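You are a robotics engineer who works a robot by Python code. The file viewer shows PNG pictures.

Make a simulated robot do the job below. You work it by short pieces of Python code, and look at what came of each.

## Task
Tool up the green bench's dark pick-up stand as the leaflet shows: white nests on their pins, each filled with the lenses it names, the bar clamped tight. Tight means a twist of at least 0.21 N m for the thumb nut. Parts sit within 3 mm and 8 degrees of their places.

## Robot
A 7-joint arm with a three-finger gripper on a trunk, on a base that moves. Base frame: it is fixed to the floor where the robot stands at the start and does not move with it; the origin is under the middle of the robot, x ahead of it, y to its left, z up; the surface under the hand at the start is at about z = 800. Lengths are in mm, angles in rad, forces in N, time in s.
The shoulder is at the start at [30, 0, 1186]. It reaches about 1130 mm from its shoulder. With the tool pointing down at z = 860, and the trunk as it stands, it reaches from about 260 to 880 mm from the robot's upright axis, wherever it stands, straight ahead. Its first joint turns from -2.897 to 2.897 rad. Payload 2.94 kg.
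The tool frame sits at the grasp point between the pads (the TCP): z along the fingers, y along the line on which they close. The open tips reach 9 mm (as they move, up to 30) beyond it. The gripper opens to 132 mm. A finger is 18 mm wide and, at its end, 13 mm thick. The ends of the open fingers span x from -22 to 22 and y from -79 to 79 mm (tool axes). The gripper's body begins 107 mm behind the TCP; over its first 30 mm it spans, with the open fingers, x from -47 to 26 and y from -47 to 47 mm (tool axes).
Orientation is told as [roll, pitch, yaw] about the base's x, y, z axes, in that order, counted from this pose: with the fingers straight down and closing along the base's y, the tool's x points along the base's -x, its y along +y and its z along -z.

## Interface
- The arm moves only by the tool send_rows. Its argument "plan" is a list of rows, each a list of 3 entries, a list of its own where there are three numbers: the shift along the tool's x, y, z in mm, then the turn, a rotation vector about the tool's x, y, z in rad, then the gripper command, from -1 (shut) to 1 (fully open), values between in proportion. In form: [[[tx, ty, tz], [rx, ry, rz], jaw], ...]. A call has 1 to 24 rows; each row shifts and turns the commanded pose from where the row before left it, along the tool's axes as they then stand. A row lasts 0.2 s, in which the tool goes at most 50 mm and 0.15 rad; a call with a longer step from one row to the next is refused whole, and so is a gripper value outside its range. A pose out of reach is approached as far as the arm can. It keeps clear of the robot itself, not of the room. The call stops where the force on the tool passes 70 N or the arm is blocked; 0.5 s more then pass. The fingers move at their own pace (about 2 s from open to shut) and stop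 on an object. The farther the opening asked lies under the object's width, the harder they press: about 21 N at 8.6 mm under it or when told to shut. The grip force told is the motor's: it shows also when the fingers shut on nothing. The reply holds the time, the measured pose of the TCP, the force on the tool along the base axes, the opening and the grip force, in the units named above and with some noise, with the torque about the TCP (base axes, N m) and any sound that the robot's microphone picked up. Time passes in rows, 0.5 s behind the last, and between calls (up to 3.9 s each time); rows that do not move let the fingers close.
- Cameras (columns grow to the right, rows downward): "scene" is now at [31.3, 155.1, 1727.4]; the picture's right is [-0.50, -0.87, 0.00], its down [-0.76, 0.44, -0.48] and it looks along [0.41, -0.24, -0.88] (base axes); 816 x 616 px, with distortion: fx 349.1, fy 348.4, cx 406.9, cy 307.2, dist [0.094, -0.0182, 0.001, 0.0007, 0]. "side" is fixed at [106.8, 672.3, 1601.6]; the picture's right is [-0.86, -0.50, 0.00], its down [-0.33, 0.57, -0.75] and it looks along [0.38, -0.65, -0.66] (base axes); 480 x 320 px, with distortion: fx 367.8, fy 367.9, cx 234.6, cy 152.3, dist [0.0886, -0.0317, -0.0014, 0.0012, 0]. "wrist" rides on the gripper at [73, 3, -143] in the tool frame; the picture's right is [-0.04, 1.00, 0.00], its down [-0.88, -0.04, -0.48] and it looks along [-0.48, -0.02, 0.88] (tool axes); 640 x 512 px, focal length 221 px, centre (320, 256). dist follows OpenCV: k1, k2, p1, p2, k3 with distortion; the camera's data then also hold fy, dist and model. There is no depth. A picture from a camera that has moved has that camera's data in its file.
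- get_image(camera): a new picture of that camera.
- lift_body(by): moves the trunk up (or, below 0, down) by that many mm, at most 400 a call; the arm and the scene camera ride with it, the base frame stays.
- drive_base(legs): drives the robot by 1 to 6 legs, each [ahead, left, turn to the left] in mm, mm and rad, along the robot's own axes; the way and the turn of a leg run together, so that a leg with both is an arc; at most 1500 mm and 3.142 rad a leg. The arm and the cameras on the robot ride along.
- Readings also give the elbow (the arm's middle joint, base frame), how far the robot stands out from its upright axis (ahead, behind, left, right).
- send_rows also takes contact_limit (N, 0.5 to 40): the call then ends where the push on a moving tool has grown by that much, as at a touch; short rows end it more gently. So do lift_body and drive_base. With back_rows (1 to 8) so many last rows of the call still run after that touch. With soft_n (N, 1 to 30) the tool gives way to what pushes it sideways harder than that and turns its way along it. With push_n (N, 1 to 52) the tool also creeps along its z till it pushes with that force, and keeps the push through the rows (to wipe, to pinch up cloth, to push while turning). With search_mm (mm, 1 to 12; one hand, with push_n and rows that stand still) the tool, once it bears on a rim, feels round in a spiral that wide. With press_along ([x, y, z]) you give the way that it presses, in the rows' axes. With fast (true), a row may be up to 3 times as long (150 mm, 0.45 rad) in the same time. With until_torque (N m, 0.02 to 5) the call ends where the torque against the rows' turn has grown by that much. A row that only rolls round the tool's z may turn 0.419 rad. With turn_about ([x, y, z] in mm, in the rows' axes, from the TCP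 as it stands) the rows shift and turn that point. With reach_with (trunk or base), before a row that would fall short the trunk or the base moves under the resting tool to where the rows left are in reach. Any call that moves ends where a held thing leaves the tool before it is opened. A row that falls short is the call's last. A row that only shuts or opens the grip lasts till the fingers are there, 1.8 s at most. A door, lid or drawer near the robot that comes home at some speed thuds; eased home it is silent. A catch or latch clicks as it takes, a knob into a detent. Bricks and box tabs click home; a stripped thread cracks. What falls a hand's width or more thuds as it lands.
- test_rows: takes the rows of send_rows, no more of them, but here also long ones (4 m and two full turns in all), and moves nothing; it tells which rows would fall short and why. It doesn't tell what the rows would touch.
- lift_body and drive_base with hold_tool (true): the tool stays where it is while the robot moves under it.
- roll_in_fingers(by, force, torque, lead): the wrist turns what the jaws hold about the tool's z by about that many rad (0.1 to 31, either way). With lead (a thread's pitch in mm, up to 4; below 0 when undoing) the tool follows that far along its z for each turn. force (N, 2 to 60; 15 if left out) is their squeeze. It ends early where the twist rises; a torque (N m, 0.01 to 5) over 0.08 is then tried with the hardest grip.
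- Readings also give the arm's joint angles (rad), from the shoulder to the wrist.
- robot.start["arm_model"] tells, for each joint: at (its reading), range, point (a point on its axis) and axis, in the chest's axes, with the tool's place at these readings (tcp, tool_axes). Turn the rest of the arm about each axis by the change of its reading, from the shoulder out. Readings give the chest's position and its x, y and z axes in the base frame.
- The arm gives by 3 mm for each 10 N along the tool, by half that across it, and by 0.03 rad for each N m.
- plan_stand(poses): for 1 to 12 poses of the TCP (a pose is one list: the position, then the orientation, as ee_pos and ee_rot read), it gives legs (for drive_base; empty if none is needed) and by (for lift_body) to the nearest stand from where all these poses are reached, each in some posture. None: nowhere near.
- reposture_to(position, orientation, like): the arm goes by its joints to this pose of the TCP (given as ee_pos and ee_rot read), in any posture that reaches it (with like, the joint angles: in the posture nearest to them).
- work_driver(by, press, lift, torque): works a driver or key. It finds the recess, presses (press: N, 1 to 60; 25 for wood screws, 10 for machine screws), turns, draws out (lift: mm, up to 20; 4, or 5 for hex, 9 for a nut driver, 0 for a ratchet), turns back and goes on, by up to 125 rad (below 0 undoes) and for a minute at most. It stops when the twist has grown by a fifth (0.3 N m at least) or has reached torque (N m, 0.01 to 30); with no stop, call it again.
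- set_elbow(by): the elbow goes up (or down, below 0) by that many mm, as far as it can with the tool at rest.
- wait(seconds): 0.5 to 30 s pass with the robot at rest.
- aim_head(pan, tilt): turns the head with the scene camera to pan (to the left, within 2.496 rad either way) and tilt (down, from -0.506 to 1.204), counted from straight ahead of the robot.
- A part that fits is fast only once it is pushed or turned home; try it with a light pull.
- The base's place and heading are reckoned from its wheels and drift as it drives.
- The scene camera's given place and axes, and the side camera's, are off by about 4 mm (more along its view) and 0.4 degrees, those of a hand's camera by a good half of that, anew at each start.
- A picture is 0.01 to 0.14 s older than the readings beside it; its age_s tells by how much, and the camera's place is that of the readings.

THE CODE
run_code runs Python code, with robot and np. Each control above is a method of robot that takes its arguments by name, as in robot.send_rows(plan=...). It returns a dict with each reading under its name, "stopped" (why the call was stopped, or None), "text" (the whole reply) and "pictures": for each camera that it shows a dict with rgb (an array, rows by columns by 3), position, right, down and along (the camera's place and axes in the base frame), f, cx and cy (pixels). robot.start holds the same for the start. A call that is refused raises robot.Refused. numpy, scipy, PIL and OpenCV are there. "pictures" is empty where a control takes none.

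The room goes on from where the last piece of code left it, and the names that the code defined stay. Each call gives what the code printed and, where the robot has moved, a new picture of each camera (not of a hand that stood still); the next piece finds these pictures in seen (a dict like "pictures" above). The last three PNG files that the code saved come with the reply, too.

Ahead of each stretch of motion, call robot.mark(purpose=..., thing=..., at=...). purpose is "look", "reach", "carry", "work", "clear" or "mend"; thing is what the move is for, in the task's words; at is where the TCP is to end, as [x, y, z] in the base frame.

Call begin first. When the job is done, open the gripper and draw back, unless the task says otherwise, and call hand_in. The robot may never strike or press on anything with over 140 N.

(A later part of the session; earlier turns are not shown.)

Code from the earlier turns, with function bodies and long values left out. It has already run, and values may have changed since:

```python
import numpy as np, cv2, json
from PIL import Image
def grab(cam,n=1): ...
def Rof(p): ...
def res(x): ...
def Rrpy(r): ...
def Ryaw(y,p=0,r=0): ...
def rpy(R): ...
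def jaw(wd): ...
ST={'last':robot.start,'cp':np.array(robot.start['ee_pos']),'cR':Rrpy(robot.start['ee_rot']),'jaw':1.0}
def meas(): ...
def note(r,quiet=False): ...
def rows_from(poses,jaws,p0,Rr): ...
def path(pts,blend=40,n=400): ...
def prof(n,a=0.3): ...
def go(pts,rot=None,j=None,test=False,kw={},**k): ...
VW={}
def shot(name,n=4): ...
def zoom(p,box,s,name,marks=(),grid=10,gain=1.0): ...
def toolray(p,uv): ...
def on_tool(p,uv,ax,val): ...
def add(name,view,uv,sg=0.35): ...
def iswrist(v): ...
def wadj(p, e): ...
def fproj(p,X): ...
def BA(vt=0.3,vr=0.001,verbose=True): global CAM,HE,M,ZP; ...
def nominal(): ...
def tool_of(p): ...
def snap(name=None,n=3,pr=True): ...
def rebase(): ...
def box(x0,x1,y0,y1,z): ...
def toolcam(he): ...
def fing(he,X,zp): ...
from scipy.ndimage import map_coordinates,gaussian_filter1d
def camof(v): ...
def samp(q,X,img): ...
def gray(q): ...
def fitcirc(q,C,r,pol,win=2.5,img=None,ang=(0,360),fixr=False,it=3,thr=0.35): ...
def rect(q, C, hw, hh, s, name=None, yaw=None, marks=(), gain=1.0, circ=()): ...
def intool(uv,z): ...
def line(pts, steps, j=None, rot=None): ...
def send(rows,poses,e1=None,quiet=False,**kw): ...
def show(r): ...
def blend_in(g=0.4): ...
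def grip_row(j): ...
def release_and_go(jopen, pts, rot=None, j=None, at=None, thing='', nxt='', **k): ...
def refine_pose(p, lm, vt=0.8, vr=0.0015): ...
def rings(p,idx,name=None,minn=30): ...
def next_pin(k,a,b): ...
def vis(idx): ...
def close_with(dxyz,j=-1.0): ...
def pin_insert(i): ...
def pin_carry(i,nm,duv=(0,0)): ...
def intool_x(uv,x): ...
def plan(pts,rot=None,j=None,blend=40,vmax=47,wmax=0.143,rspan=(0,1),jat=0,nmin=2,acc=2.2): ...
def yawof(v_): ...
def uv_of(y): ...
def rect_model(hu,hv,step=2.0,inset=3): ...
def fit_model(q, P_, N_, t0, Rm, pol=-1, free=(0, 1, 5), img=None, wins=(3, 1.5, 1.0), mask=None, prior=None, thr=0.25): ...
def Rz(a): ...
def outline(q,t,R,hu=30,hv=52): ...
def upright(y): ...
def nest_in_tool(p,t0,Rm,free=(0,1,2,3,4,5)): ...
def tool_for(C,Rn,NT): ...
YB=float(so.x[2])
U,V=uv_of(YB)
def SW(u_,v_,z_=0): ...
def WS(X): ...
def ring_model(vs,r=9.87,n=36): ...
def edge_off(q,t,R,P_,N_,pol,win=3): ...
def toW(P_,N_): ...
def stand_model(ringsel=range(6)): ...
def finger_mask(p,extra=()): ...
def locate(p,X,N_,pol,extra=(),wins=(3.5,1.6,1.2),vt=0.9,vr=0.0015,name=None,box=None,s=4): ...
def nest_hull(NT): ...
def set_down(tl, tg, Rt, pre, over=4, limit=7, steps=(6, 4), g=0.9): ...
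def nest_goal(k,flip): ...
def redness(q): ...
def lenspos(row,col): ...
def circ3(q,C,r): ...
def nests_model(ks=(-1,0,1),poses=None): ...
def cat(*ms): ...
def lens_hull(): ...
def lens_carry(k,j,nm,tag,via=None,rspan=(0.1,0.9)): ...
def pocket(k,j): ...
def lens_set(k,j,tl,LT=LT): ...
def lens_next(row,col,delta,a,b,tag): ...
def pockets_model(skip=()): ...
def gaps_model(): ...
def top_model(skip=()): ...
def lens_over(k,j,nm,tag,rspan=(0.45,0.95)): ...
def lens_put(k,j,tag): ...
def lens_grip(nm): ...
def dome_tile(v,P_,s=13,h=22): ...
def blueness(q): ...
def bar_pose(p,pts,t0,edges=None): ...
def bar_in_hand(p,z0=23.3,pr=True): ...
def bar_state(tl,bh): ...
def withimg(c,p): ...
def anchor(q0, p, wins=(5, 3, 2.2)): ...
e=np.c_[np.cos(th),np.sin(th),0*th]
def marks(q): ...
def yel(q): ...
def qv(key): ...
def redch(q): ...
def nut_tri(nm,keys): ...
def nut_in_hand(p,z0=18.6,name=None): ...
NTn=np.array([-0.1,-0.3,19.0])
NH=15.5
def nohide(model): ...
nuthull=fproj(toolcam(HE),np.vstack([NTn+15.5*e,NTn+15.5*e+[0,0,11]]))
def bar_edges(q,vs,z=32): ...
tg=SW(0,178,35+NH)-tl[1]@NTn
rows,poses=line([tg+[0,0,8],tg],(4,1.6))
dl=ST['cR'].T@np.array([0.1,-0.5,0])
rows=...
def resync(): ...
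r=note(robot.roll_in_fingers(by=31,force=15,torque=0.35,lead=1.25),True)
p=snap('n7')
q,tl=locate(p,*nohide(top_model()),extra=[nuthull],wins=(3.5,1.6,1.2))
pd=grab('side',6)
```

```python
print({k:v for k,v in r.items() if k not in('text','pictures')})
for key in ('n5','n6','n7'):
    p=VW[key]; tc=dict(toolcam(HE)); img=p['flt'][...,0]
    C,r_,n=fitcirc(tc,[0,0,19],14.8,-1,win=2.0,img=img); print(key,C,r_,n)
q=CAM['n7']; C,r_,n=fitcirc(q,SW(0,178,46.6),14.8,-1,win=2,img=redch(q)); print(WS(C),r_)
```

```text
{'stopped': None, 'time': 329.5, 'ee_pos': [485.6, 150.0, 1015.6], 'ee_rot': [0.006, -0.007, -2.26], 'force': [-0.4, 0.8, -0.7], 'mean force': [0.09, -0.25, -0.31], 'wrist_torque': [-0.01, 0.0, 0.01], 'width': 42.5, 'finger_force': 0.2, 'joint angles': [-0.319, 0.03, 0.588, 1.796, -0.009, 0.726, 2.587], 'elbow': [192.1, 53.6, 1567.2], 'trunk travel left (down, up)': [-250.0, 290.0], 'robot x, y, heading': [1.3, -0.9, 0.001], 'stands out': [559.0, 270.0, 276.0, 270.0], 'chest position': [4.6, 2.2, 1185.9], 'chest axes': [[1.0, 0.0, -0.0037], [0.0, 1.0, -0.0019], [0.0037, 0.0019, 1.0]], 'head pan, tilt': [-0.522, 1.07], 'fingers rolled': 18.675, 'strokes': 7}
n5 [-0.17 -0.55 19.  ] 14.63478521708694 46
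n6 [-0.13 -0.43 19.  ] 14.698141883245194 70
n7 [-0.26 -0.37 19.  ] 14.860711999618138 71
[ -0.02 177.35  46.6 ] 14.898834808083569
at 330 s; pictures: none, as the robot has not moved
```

```python
robot.mark(purpose='work',thing='thumb nut',at=[float(a) for a in ST['cp']-[0,0,1]])
r=note(robot.roll_in_fingers(by=12,force=15,torque=0.35,lead=1.25),True)
print(r['text'])
resync(); ST['jaw']=jaw(r['width'])
p=snap('n8')
q,tl=locate(p,*nohide(top_model()),extra=[nuthull],wins=(3.5,1.6,1.2),vr=0.004); CAM['n8']=q
print('tool in stand coords',WS(tl[0])-[0,178,0])
nut_in_hand(p,19.0,'b.png');
pd=grab('side',6); Image.fromarray(zoom(pd,(180,130,240,190),14,None,grid=10)).save('c.png')
```

```text
time: 363.0
ee_pos: [486.9, 153.1, 1014.3]
ee_rot: [-0.005, 0.002, -1.412]
force: [0.2, 0.4, 0.5]
mean force: [-0.46, 0.48, -0.23]
wrist_torque: [0.01, -0.01, 0.01]
width: 41.9
finger_force: 0.0
joint angles: [-0.318, 0.035, 0.588, 1.794, 0.005, 0.724, 1.726]
elbow: [192.7, 53.0, 1564.3]
trunk travel left (down, up): [-250.0, 290.0]
robot x, y, heading: [1.3, -0.9, 0.001]
stands out: [550.0, 270.0, 276.0, 270.0]
chest position: [4.6, 2.2, 1185.9]
chest axes: [[1.0, 0.0, -0.0037], [0.0, 1.0, -0.0019], [0.0037, 0.0019, 1.0]]
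head pan, tilt: [-0.522, 1.07]
fingers rolled: 5.515
strokes: 4
stopped: the twist at the wrist rose to the torque asked for
tool [ 484.95  152.11 1014.97] rpy mrad [   -7.37     1.41 -1412.38] | aim off [-1.95 -0.99  0.67] [-2.37 -0.59 -0.38]
located: n 74 of 75 med 0.11 cam corr [ 1.38 -0.34 -1.51] [-1.18 -1.36  3.71] tool [ 486.77  151.63 1013.55] [   -6.21     0.02 -1408.67] minus aim [-0.13 -1.47 -0.75]
tool in stand coords [-0.42  1.5  63.8 ]
nut in hand [-1.26 -0.43 19.  ] 16.14 24 hole [-2.26 -0.6  19.  ] 4.5 63
at 363 s; pictures: scene, wrist, side, b.png, c.png
```

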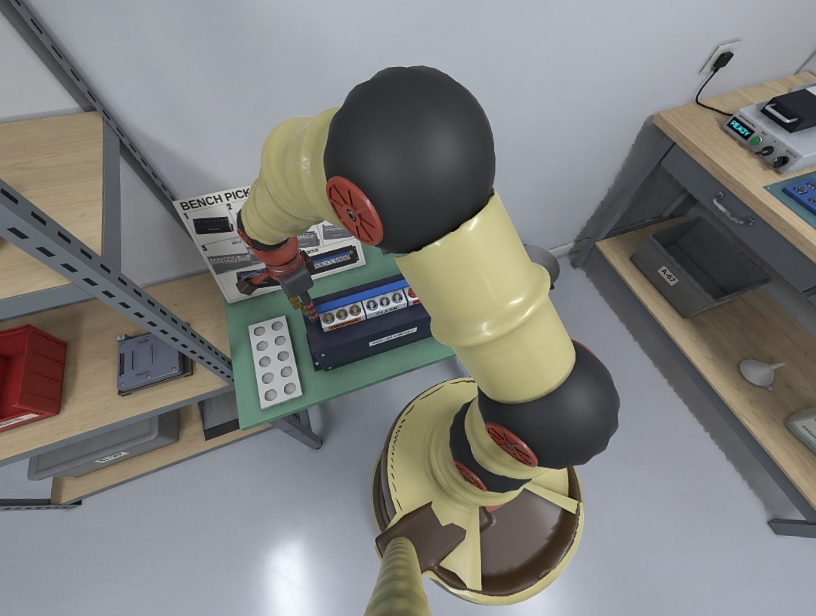

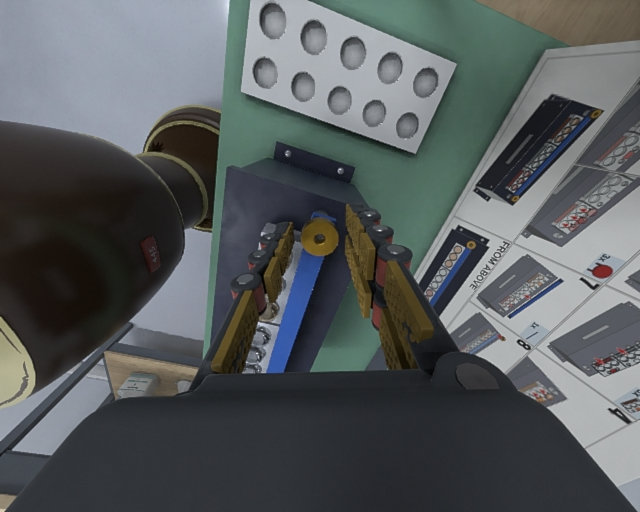

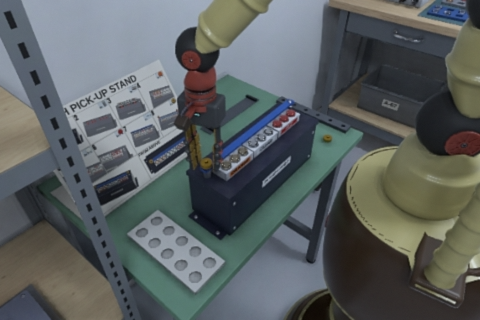

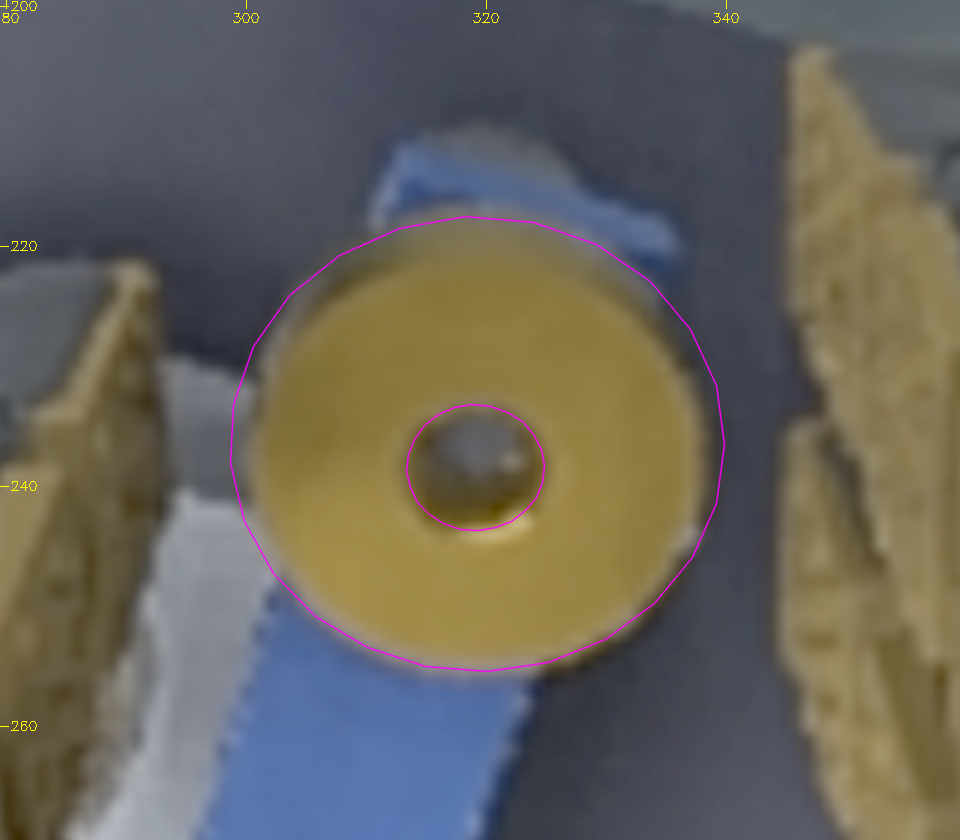

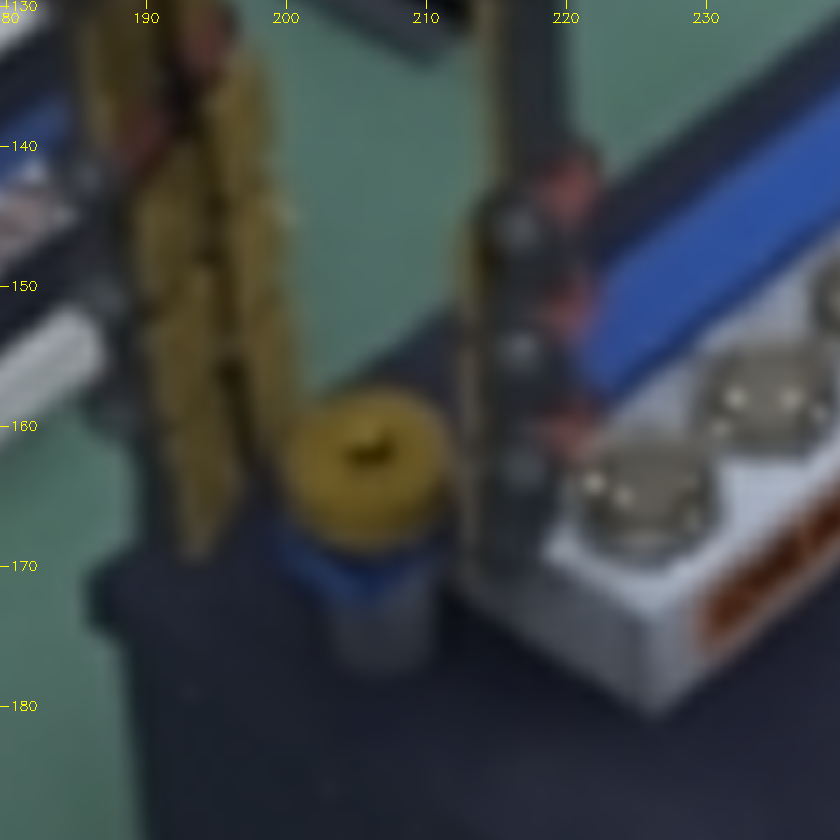

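```python
N1=np.array([317.3,-311.3,814.3]); NZ=19.0
c0=ST['cp'].copy(); w1=c0+[0,0,42]
hv=N1+[0,0,NZ+24]; w2=hv.copy(); w2[2]=w1[2]
robot.mark(purpose='clear',thing='thumb nut',at=[float(a) for a in w1])
rows,poses,e1=plan([w1,w2,hv],upright(YB),jaw(42),blend=55,rspan=(0.06,0.85),acc=2.6)
print(len(rows),robot.test_rows(plan=rows[:24])['text'])
for a in poses: print(WS(a[0]).round(0),round(rpy(a[1])[2],2))
```

```text
18 every row is in reach
[ -1. 180.  75.] -1.41
[ -3. 167.  97.] -1.41
[-10. 127. 107.] -1.39
[-18.  83. 107.] -1.31
[-25.  39. 107.] -1.2
[-33.  -6. 107.] -1.07
[-41. -50. 107.] -0.95
[-49. -94. 107.] -0.83
[ -56. -138.  107.] -0.71
[ -64. -183.  107.] -0.59
[ -72. -227.  107.] -0.46
[ -80. -271.  104.] -0.34
[ -85. -303.   76.] -0.24
[ -86. -306.   31.] -0.18
[ -86. -306.  -14.] -0.18
[ -86. -306.  -56.] -0.18
[ -86. -306.  -82.] -0.18
[ -86. -306.  -92.] -0.18
at 363 s; pictures: scene, wrist, side
```

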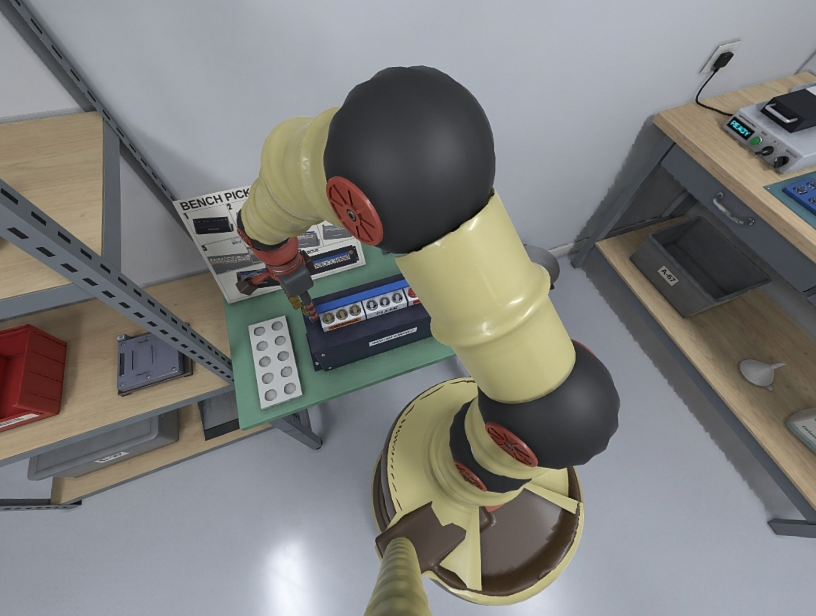

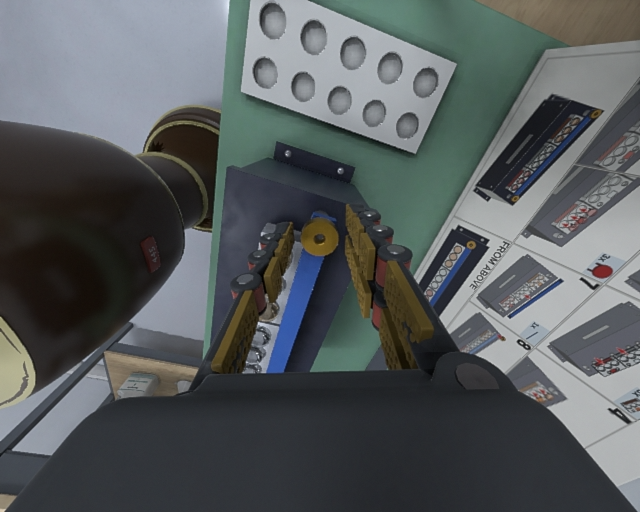

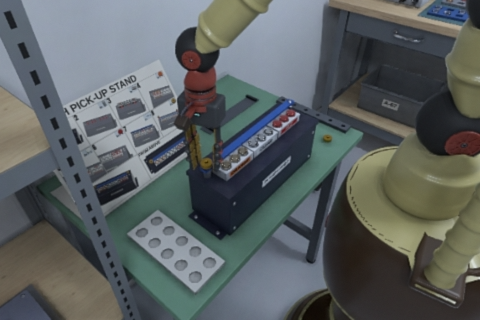

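```python
w1=c0+[0,0,52]; w2[2]=w1[2]-12
robot.mark(purpose='reach',thing='thumb nut',at=[float(a) for a in N1+[0,0,NZ]])
r=go([w1,w2,hv],upright(YB),jaw(42),blend=50,rspan=(0.07,0.85),acc=2.8)
p=snap('t1'); q=wadj(p,HE); t,R=p['tool']
C,r_,n=fitcirc(q,N1,14.9,-1,win=3.5,img=redch(q)); print(C,r_,n,'in tool',R.T@(C-t))
zoom(q,(240,170,400,300),6,'a.png',grid=20,gain=1.3,marks=[fproj(q,C+r_*e)]);
pd=grab('side',6); Image.fromarray(zoom(pd,(180,60,360,190),6,None,grid=20)).save('c.png')
```

```text
t 367.7 pos [316.4, -312.6, 857.9] rot [0.003, -0.006, -0.18] F [-0.1, -0.1, -0.7] T [0.0, 0.02, -0.01] w 41.9 ff 0.1 
tool [ 316.71 -311.98  856.25] rpy mrad [   3.3    -6.73 -180.44] | aim off [-0.59 -0.68 -1.05] [ 3.3  -3.88 -4.46]
[ 316.51 -311.05  814.3 ] 14.714622323307843 68 in tool [ 0.64  0.74 41.95]
at 368 s; pictures: scene, wrist, side, a.png, c.png
```

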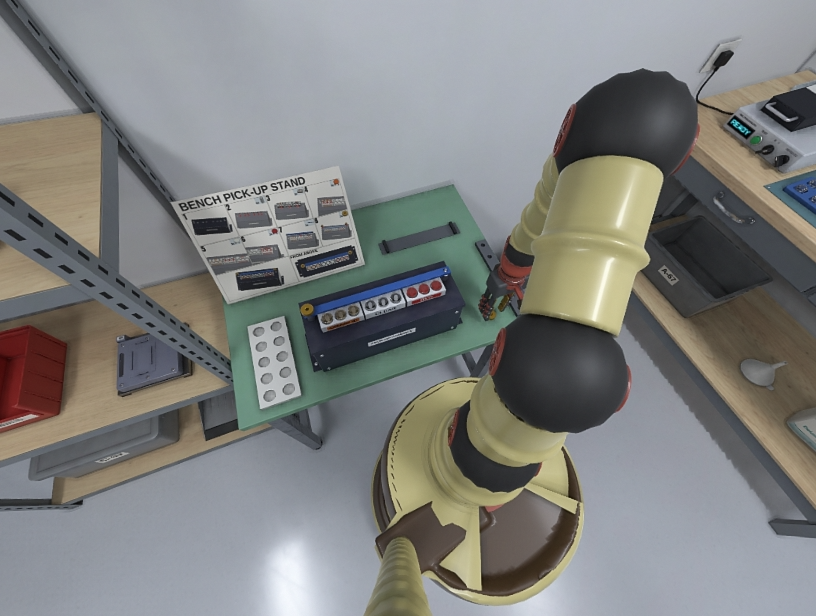

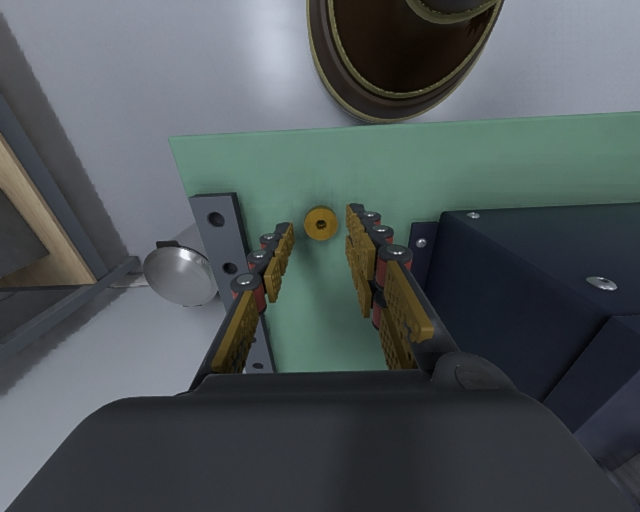

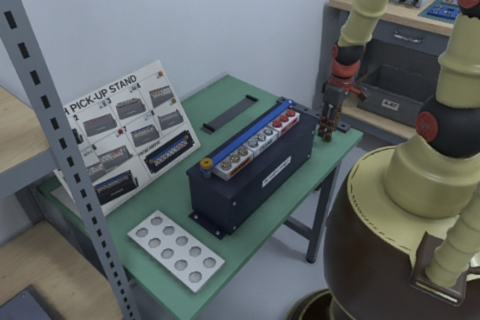

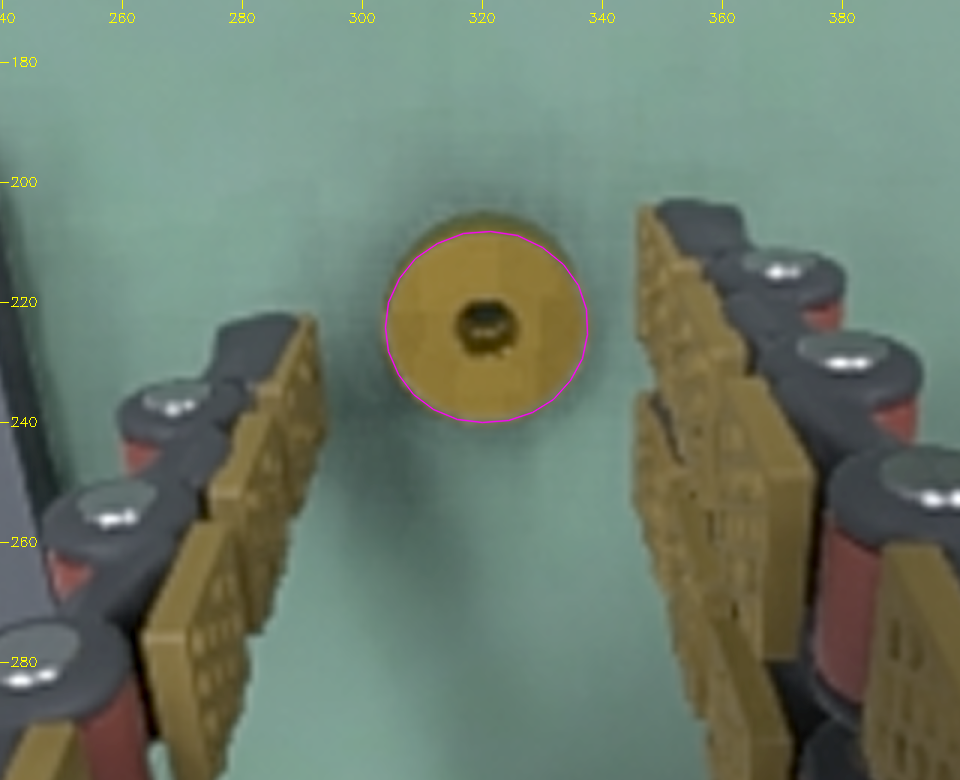

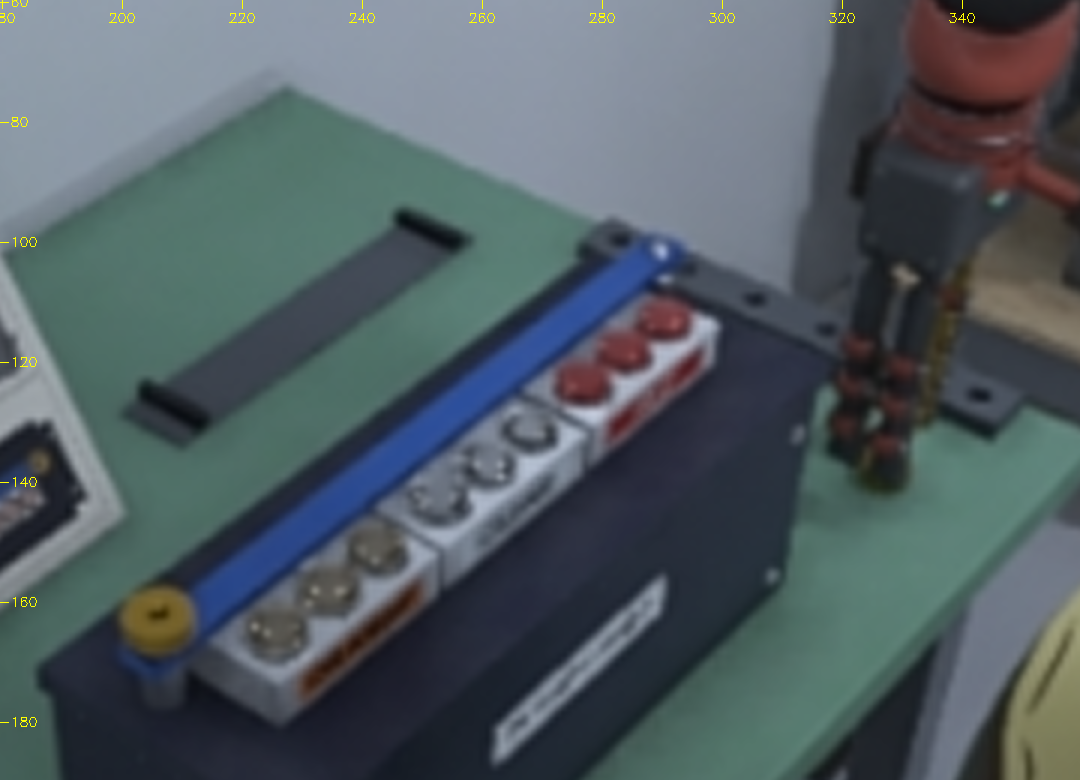

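```python
pd=grab('side',8); ps=grab('scene',8); VW['D_t1']=pd; VW['S_t1']=ps
qd=withimg(CAM['D0'],pd)
def scene_cam(ps):
    qs=dict(CAM['S0']); qs['position']=np.array(CAM['S0']['position'])+np.array(ps['position'])-np.array(VW['S0']['position'])
    Rd=Rof(ps).T@Rof(VW['S0'])
    for k in ('right','down','along'): qs[k]=Rd@np.array(CAM['S0'][k])
    return withimg(qs,ps)
qs=scene_cam(ps)
def marks(q):
    ms=[]
    for x in (178,-178): ms.append(fproj(q,SW(0,x,40)+4*e)); ms.append(fproj(q,SW(0,x,0)+9*e))
    ms.append(fproj(q,np.array([SW(y,x,32) for x,y in ((190,10),(190,-10),(-190,-10),(-190,10))])))
    for k in (-1,1): ms.append(fproj(q,np.array([SW(-18.2+a,k*108+b,24) for a,b in ((8,52.5),(-30,52.5),(-30,-52.5),(8,-52.5))])))
    return ms
a=zoom(qs,(290,292,330,328),14,None,grid=10,marks=marks(qs)); b=zoom(qs,(425,252,465,288),14,None,grid=10,marks=marks(qs)); Image.fromarray(np.hstack([a,b])).save('b.png')
a=zoom(qd,(190,145,230,181),14,None,grid=10,marks=marks(qd)); b=zoom(qd,(268,85,308,121),14,None,grid=10,marks=marks(qd)); Image.fromarray(np.hstack([a,b])).save('c.png')
vs=np.arange(-180,150,30.)
for q_ in (qd,qs):
    img=blueness(q_); ss=np.arange(-16,24.01,0.1); X=SW(0,0,32)+vs[:,None,None]*V+ss[None,:,None]*U
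    I=samp(q_,X,img); g=gaussian_filter1d(I,6,axis=1,order=1,mode='nearest'); print('front',ss[g.argmax(1)].round(1)); print('back',ss[g.argmin(1)].round(1))
```

```text
front [-11.6 -11.5 -10.6 -10.7 -11.  -10.5 -10.6 -11.3 -11.2 -11.6 -11.1]
back [15.5 14.5 13.8 13.7 13.3 12.5 12.3 12.1 11.7 11.6 11.4]
front [-10.8 -10.7 -11.  -10.3 -11.3 -11.2 -11.7 -12.  -11.9 -12.1 -11.5]
back [-1.7 12.7 12.3 12.2 11.9 11.7 11.6 11.1 11.1 10.9 10.7]
at 368 s; pictures: b.png, c.png
```

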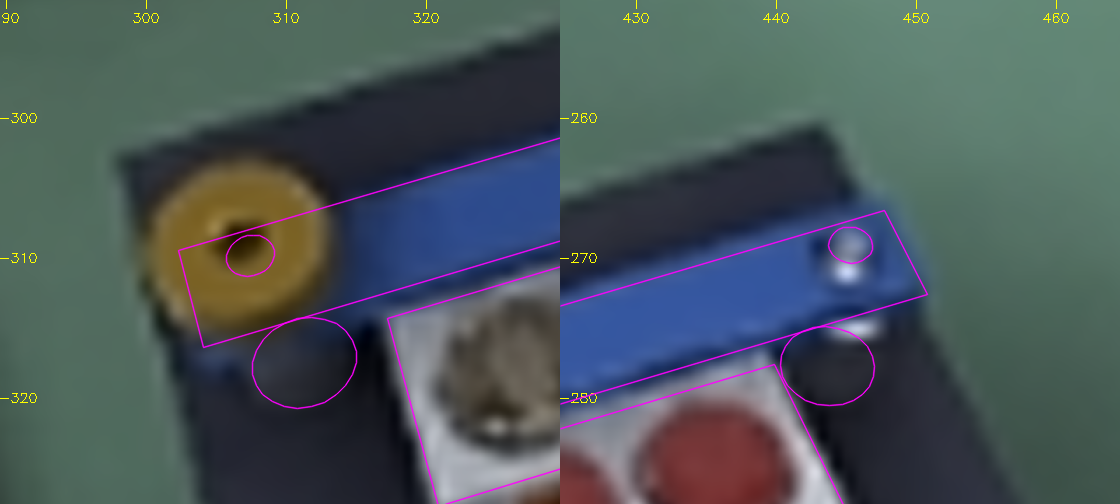

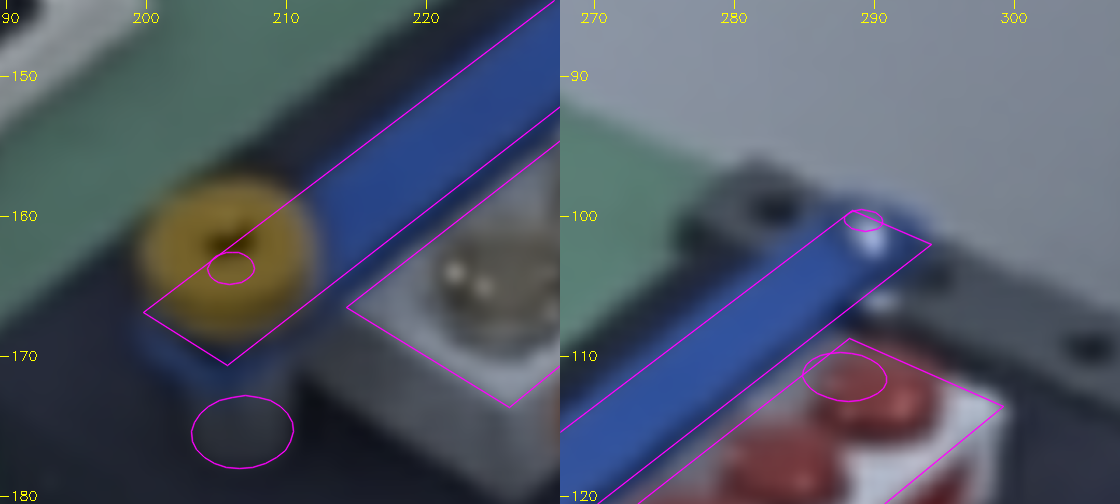

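```python
p=VW['t1']; t,R=p['tool']
NT0=np.array([-0.4,-0.3,20.3])
d=C-(t+R@NT0); print(d)
tg=ST['cp']+d
robot.mark(purpose='reach',thing='thumb nut',at=[float(a) for a in t+d])
r=go([tg],None,None,vmax=9,nmin=3)
p=snap('t2'); q=wadj(p,HE); t,R=p['tool']
C2,r_,n=fitcirc(q,N1,14.9,-1,win=3,img=redch(q)); nt=R.T@(C2-t); print(C2,r_,n,'in tool',nt)
dd=R@(nt-NT0); print(dd)
if np.abs(dd).max()<2.5:
    r=close_with(np.clip(dd,-1.2,1.2)*[1,1,0.6],-1)
    p=snap('t3'); t,R=p['tool']; zn=(R.T@(N1-t))[2]; print(zn); nut_in_hand(p,zn,'a.png')
```

```text
[ -0.68   1.26 -21.65]
t 368.7 pos [317.0, -310.8, 834.1] rot [0.002, -0.005, -0.18] F [-0.5, -0.6, 0.3] T [0.03, 0.0, 0.03] w 41.9 ff 0.1 
tool [ 318.04 -310.87  835.47] rpy mrad [   3.27   -5.82 -181.92] | aim off [ 1.43 -0.83 -0.18] [ 3.27 -2.98 -5.93]
[ 318.08 -311.81  814.3 ] 14.812565949977307 69 in tool [-0.08 -0.99 21.17]
[-0.43 -0.62 -0.87]
t 369.9 pos [316.3, -310.8, 835.9] rot [0.005, -0.006, -0.176] F [1.8, 0.3, 2.0] T [0.01, -0.02, 0.03] w 28.1 ff 20.8 
tool [ 317.01 -310.54  835.35] rpy mrad [   6.54   -5.59 -174.1 ] | aim off [0.82 0.12 0.22] [ 6.54 -2.74  1.89]
21.045410853822084
nut in hand [-1.26  0.1  21.05] 14.73 59 hole [-0.77  0.07 21.05] 4.29 61
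at 370 s; pictures: scene, wrist, side, a.png
```

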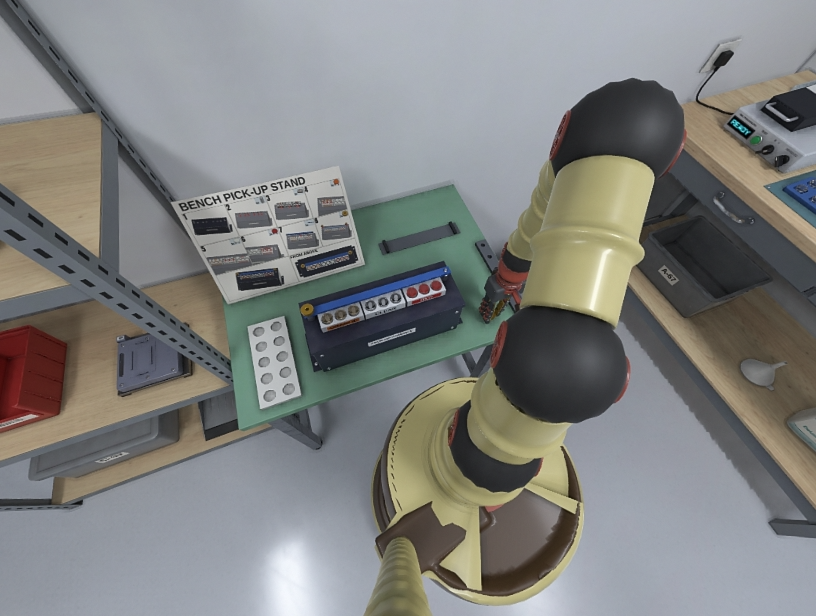

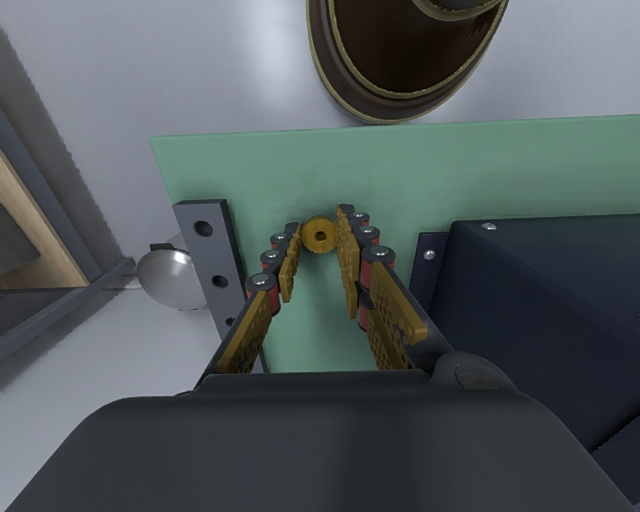

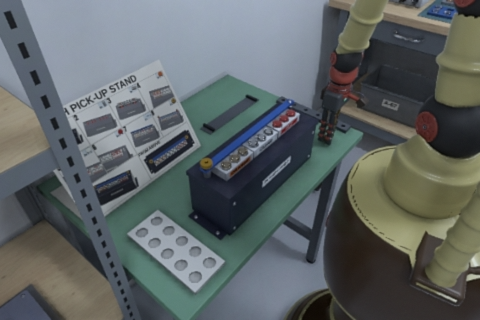

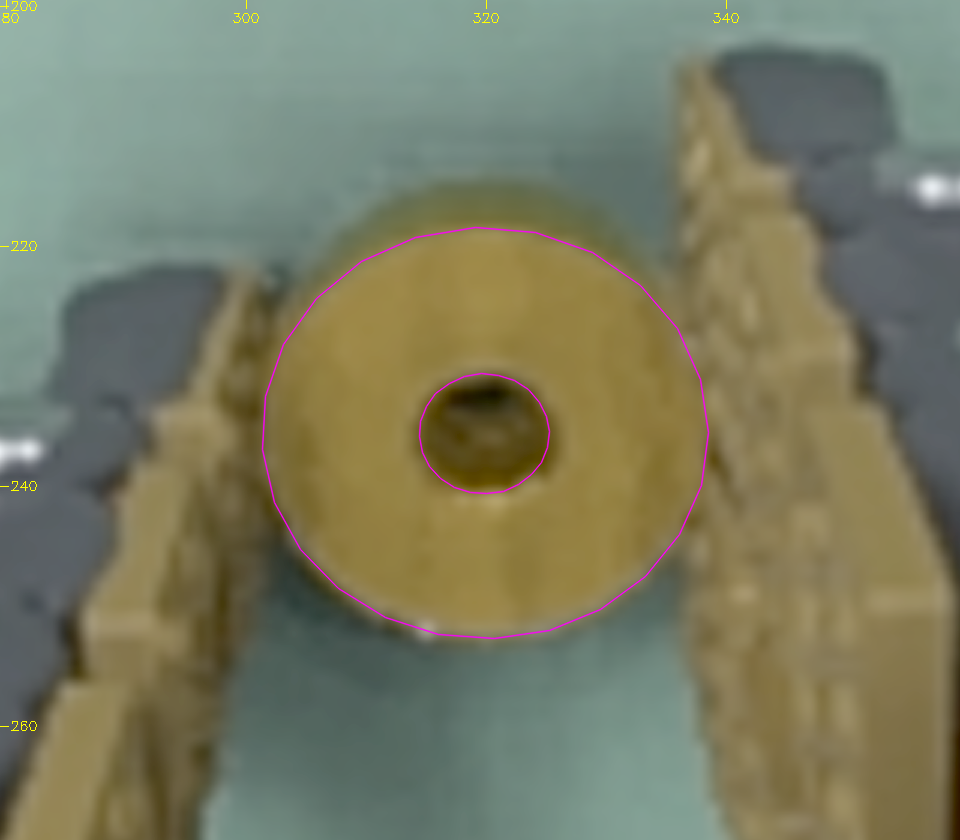

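```python
NTn=np.array([-0.7,0.05,20.6]); NH=14.3
Rt=Ryaw(YB)
hov=SW(0,-178,40+9+NH)-Rt@NTn; print(hov)
robot.mark(purpose='carry',thing='thumb nut',at=[float(a) for a in hov-[0,0,11]])
c0=ST['cp'].copy(); w1=c0+8*V+6*U; w1[2]=1046; w2=hov-8*U-12*V; w2[2]=1052
r=go([w1,w2,hov],upright(YB),blend=55,acc=2.4)
print([l for l in ST['last']['text'].split('\n') if 'joint' in l])
p=snap('t4')
Cn,Ch=nut_in_hand(p,20.6)
nuthull=fproj(toolcam(HE),np.vstack([NTn+15.5*e,NTn+15.5*e+[0,0,11]]))
q,tl=locate(p,*nohide(top_model()),extra=[nuthull],wins=(3,1.6,1.2),vr=0.002,name='a.png',box=(240,80,640,290),s=3); CAM['t4']=q
print('nut bottom in stand coords',WS(tl[0]+tl[1]@(NTn+[0,0,NH]))-[0,-178,0])
print(bar_edges(q,np.arange(-140,80,20.)))
ms=[fproj(q,SW(0,-178,0)+9*e),fproj(q,SW(0,-178,24)+9*e),fproj(q,SW(0,-178,40)+4*e),fproj(q,np.array([SW(a,b,32) for a,b in ((-10,-190),(10,-190),(10,-100),(-10,-100))]))]
zoom(q,(280,190,360,260),12,'b.png',grid=20,gain=1.6,marks=ms);
```

```text
[ 423.54 -200.29 1033.65]
t 372.5 pos [425.0, -200.6, 1033.2] rot [0.005, -0.006, -0.176] F [0.1, 0.3, -0.9] T [0.02, 0.03, 0.0] w 28.1 ff 20.8 
['joint angles: [0.478, -0.066, 0.586, 1.894, 0.012, 0.724, -0.311]', "joints allow a turn about the tool's z of: [3.316, -2.618]"]
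tool [ 424.69 -201.27 1032.72] rpy mrad [   5.24   -6.39 -174.6 ] | aim off [ 1.14 -0.98 -0.93] [ 5.24 -3.55  1.39]
nut in hand [-1.2   0.13 20.6 ] 14.68 55 hole [-0.66  0.07 20.6 ] 4.19 48
located: n 262 of 311 med 0.15 cam corr [ 0.62  1.14 -0.28] [-0.81  1.79 -0.67] tool [ 425.05 -200.29 1032.33] [   4.13   -4.77 -175.27] minus aim [ 1.51 -0.   -1.32]
nut bottom in stand coords [ 1.65  0.41 47.69]
[[-10.35 -10.35 -10.55 -10.3  -11.   -10.4   -9.95  -9.85 -10.35 -10.15 -10.05]
 [  8.85  12.05  11.9   11.8   11.65  11.5   11.35  11.25  11.1   11.    10.85]]
at 373 s; pictures: scene, wrist, side, a.png, b.png
```

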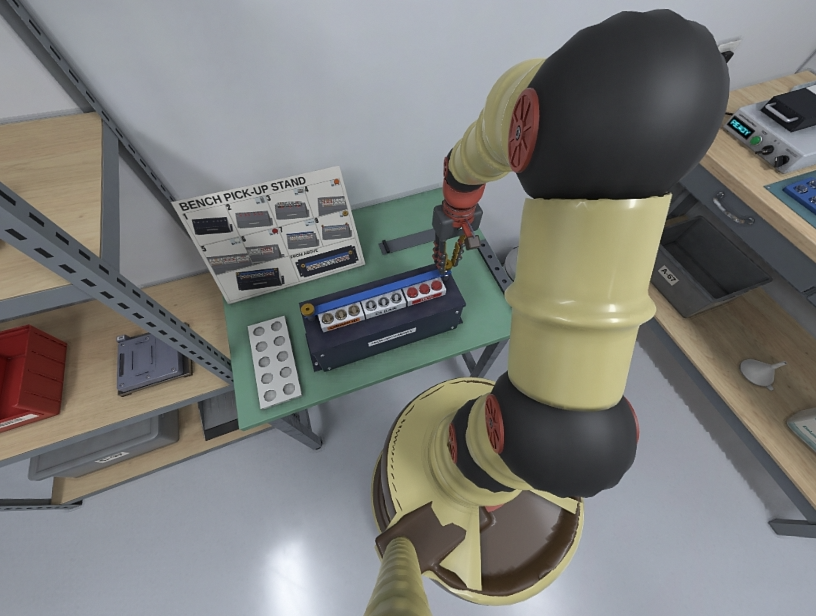

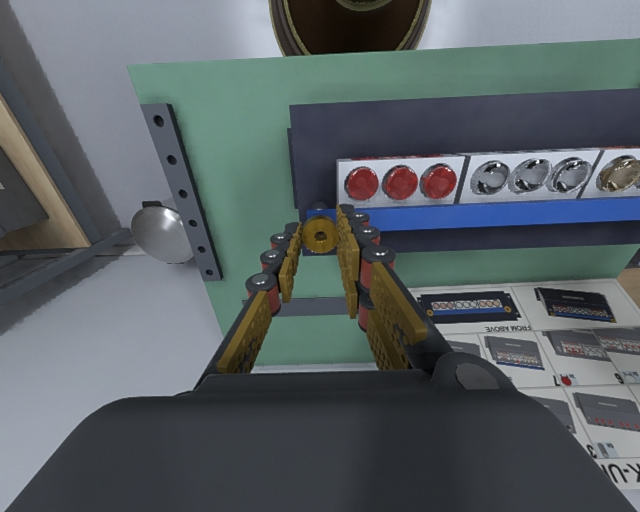

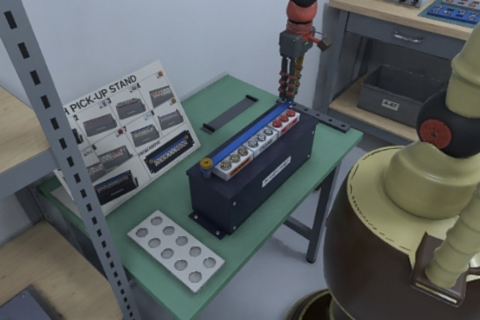

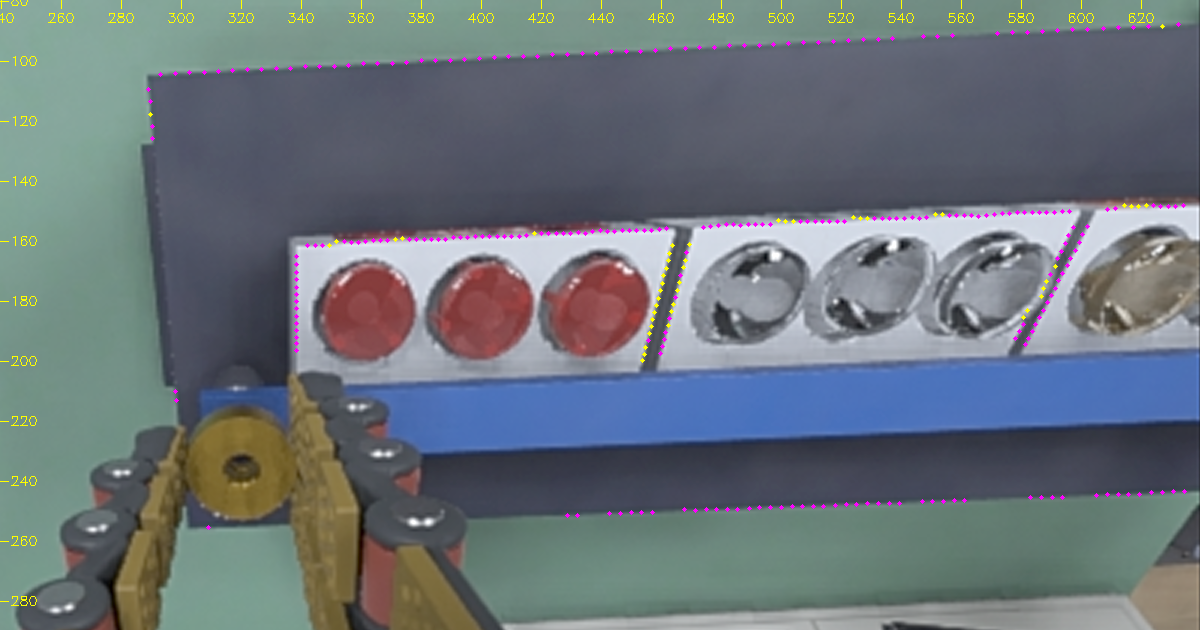

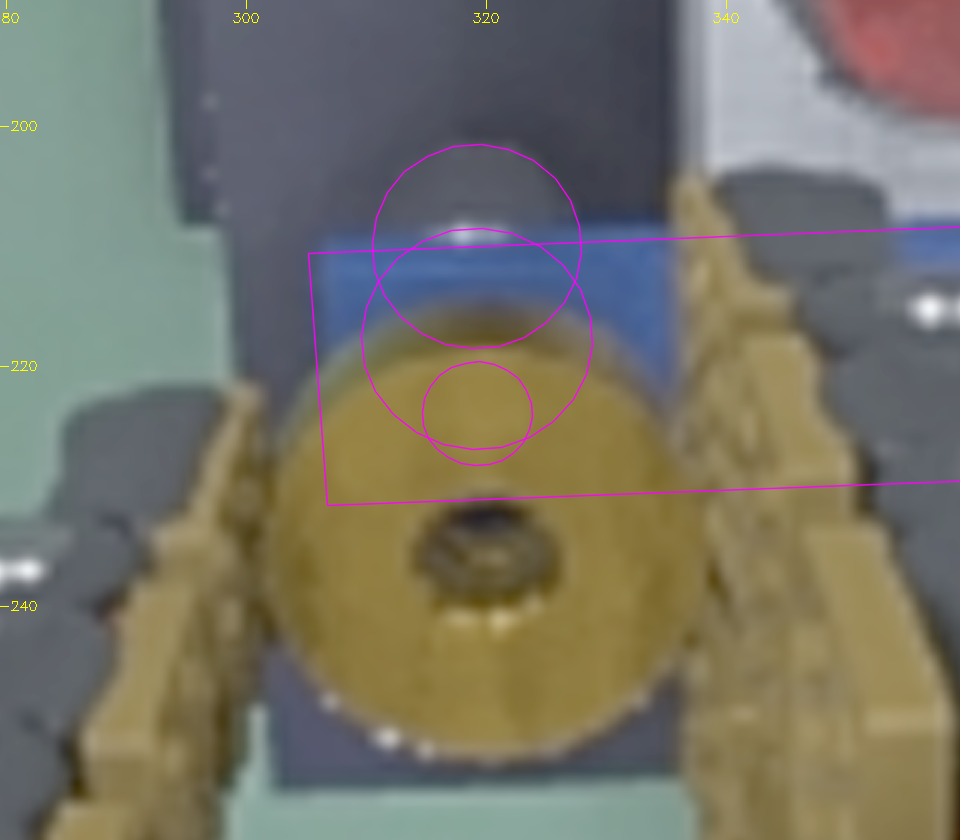

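```python
NTn=np.array([-0.85,0.1,20.6])
tg=SW(0,-178.15,35.5+NH)-tl[1]@NTn
robot.mark(purpose='carry',thing='thumb nut',at=[float(a) for a in tg+[0,0,2]])
ST['cp']=0.9*tl[0]+0.1*ST['cp']
rows,poses=line([tg+[0,0,7.5],tg],(3,1.5))
r=send(rows,poses,contact_limit=4)
p=snap('t5')
q,tl=locate(p,*nohide(top_model()),extra=[nuthull],wins=(2.5,1.6,1.2),vr=0.002); CAM['t5']=q
print('nut bottom in stand coords',WS(tl[0]+tl[1]@(NTn+[0,0,NH]))-[0,-178,0])
nut_in_hand(p,20.6,'b.png');
```

```text
t 374.5 pos [423.4, -201.7, 1022.9] rot [0.007, -0.005, -0.175] F [1.5, 1.3, -1.8] T [0.06, -0.03, 0.01] w 28.1 ff 20.9 STOP
   > stopped in row 7: the force on the tool changed by as much as was asked; the commanded pose now lies on the row's line, as far along as the tool got
tool [ 422.   -200.3  1023.67] rpy mrad [   7.18   -5.89 -173.3 ] | aim off [-1.25  0.22  0.77] [ 7.18 -3.05  2.69]
located: n 264 of 308 med 0.16 cam corr [ 0.94  0.71 -0.91] [-3.72  0.17 -1.01] tool [ 422.9  -200.18 1022.8 ] [   3.48   -6.37 -174.29] minus aim [-0.35  0.35 -0.1 ]
nut bottom in stand coords [-0.28  0.17 38.16]
nut in hand [-1.19  0.2  20.6 ] 14.68 53 hole [-0.69  0.34 20.6 ] 4.16 52
at 375 s; pictures: scene, wrist, side, b.png
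```

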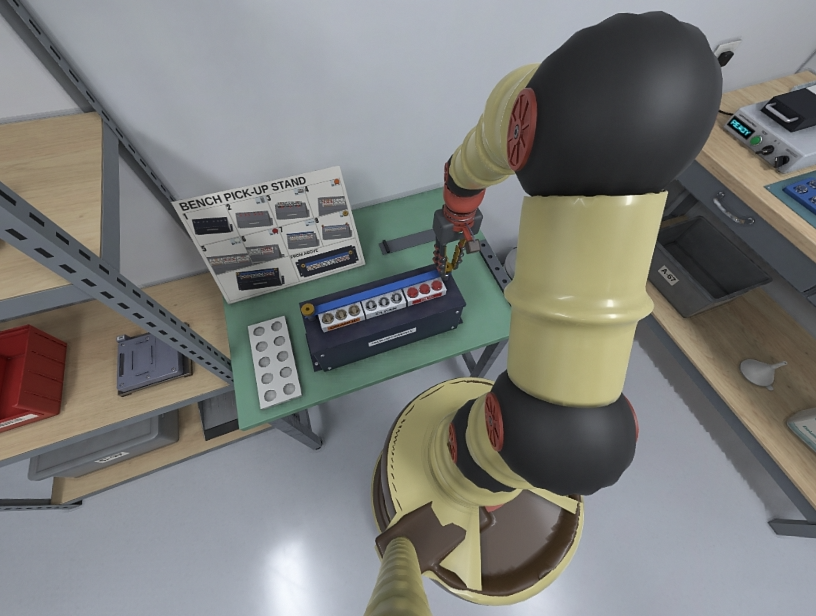

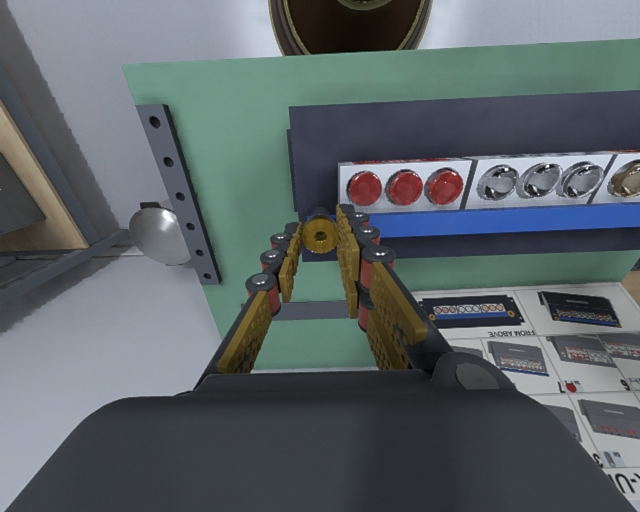

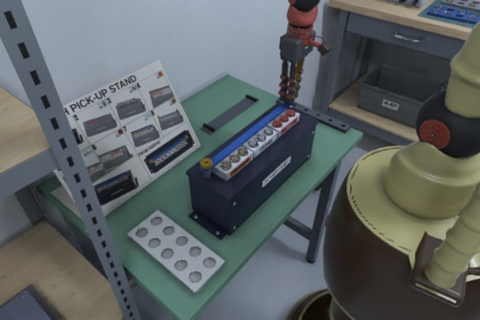

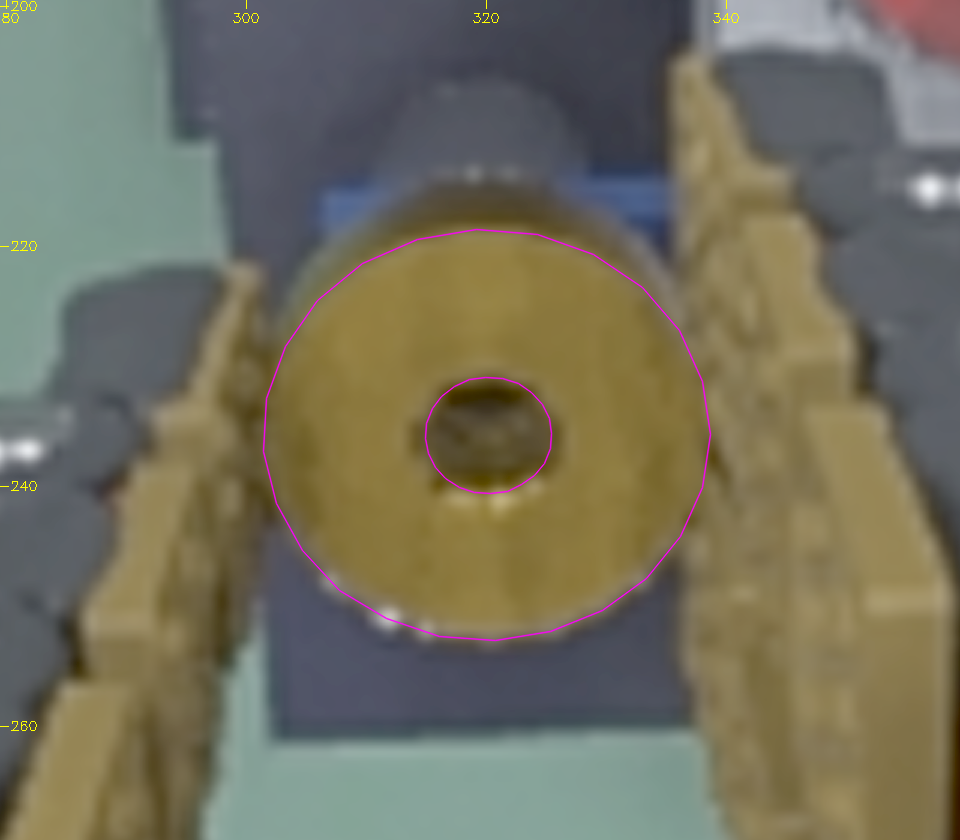

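```python
robot.mark(purpose='work',thing='thumb nut',at=[float(a) for a in ST['cp']-[0,0,1]])
dl=ST['cR'].T@np.array([0.4,0.2,0])
rows=[[[float(dl[0]),float(dl[1]),0],[0,0,0],-1],[[0,0,0],[0,0,0],-1]]+[[[0,0,0],[0,0,a],-1] for a in (0.2,0.36,0.4,0.4,0.4,0.4,0.4,0.34,0.16)]
r=note(robot.send_rows(plan=rows,push_n=4,until_torque=0.15))
print([l for l in r['text'].split('\n') if 'joint' in l])
resync()
p=snap('t6')
q,tl=locate(p,*nohide(top_model()),extra=[nuthull],wins=(3,1.6,1.2),vr=0.003); CAM['t6']=q
print('nut bottom in stand coords',WS(tl[0]+tl[1]@(NTn+[0,0,NH]))-[0,-178,0])
nut_in_hand(p,20.6,'b.png');
```

```text
t 377.4 pos [423.1, -200.3, 1021.9] rot [-0.001, 0.016, 3.051] F [5.4, 3.4, 2.1] T [0.05, -0.11, 0.03] w 28.1 ff 21.2 
['joint angles: [0.48, -0.063, 0.597, 1.906, 0.017, 0.686, 2.74]', "joints allow a turn about the tool's z of: [0.175, -5.76]"]
tool [ 423.52 -200.   1022.88] rpy mrad [  -4.4    16.31 3051.15] | aim off [0.42 0.3  0.98] [-3.4   0.31  0.15]
located: n 212 of 240 med 0.19 cam corr [ 2.42 -0.   -2.98] [0.67 8.73 0.83] tool [ 424.7  -199.96 1020.49] [  -4.29    7.56 3051.98] minus aim [ 1.6   0.34 -1.41]
nut bottom in stand coords [-0.21  0.48 35.84]
nut in hand [-0.96  0.12 20.6 ] 14.81 52 hole [-0.94  0.06 20.6 ] 4.71 72
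at 377 s; pictures: scene, wrist, side, b.png
```

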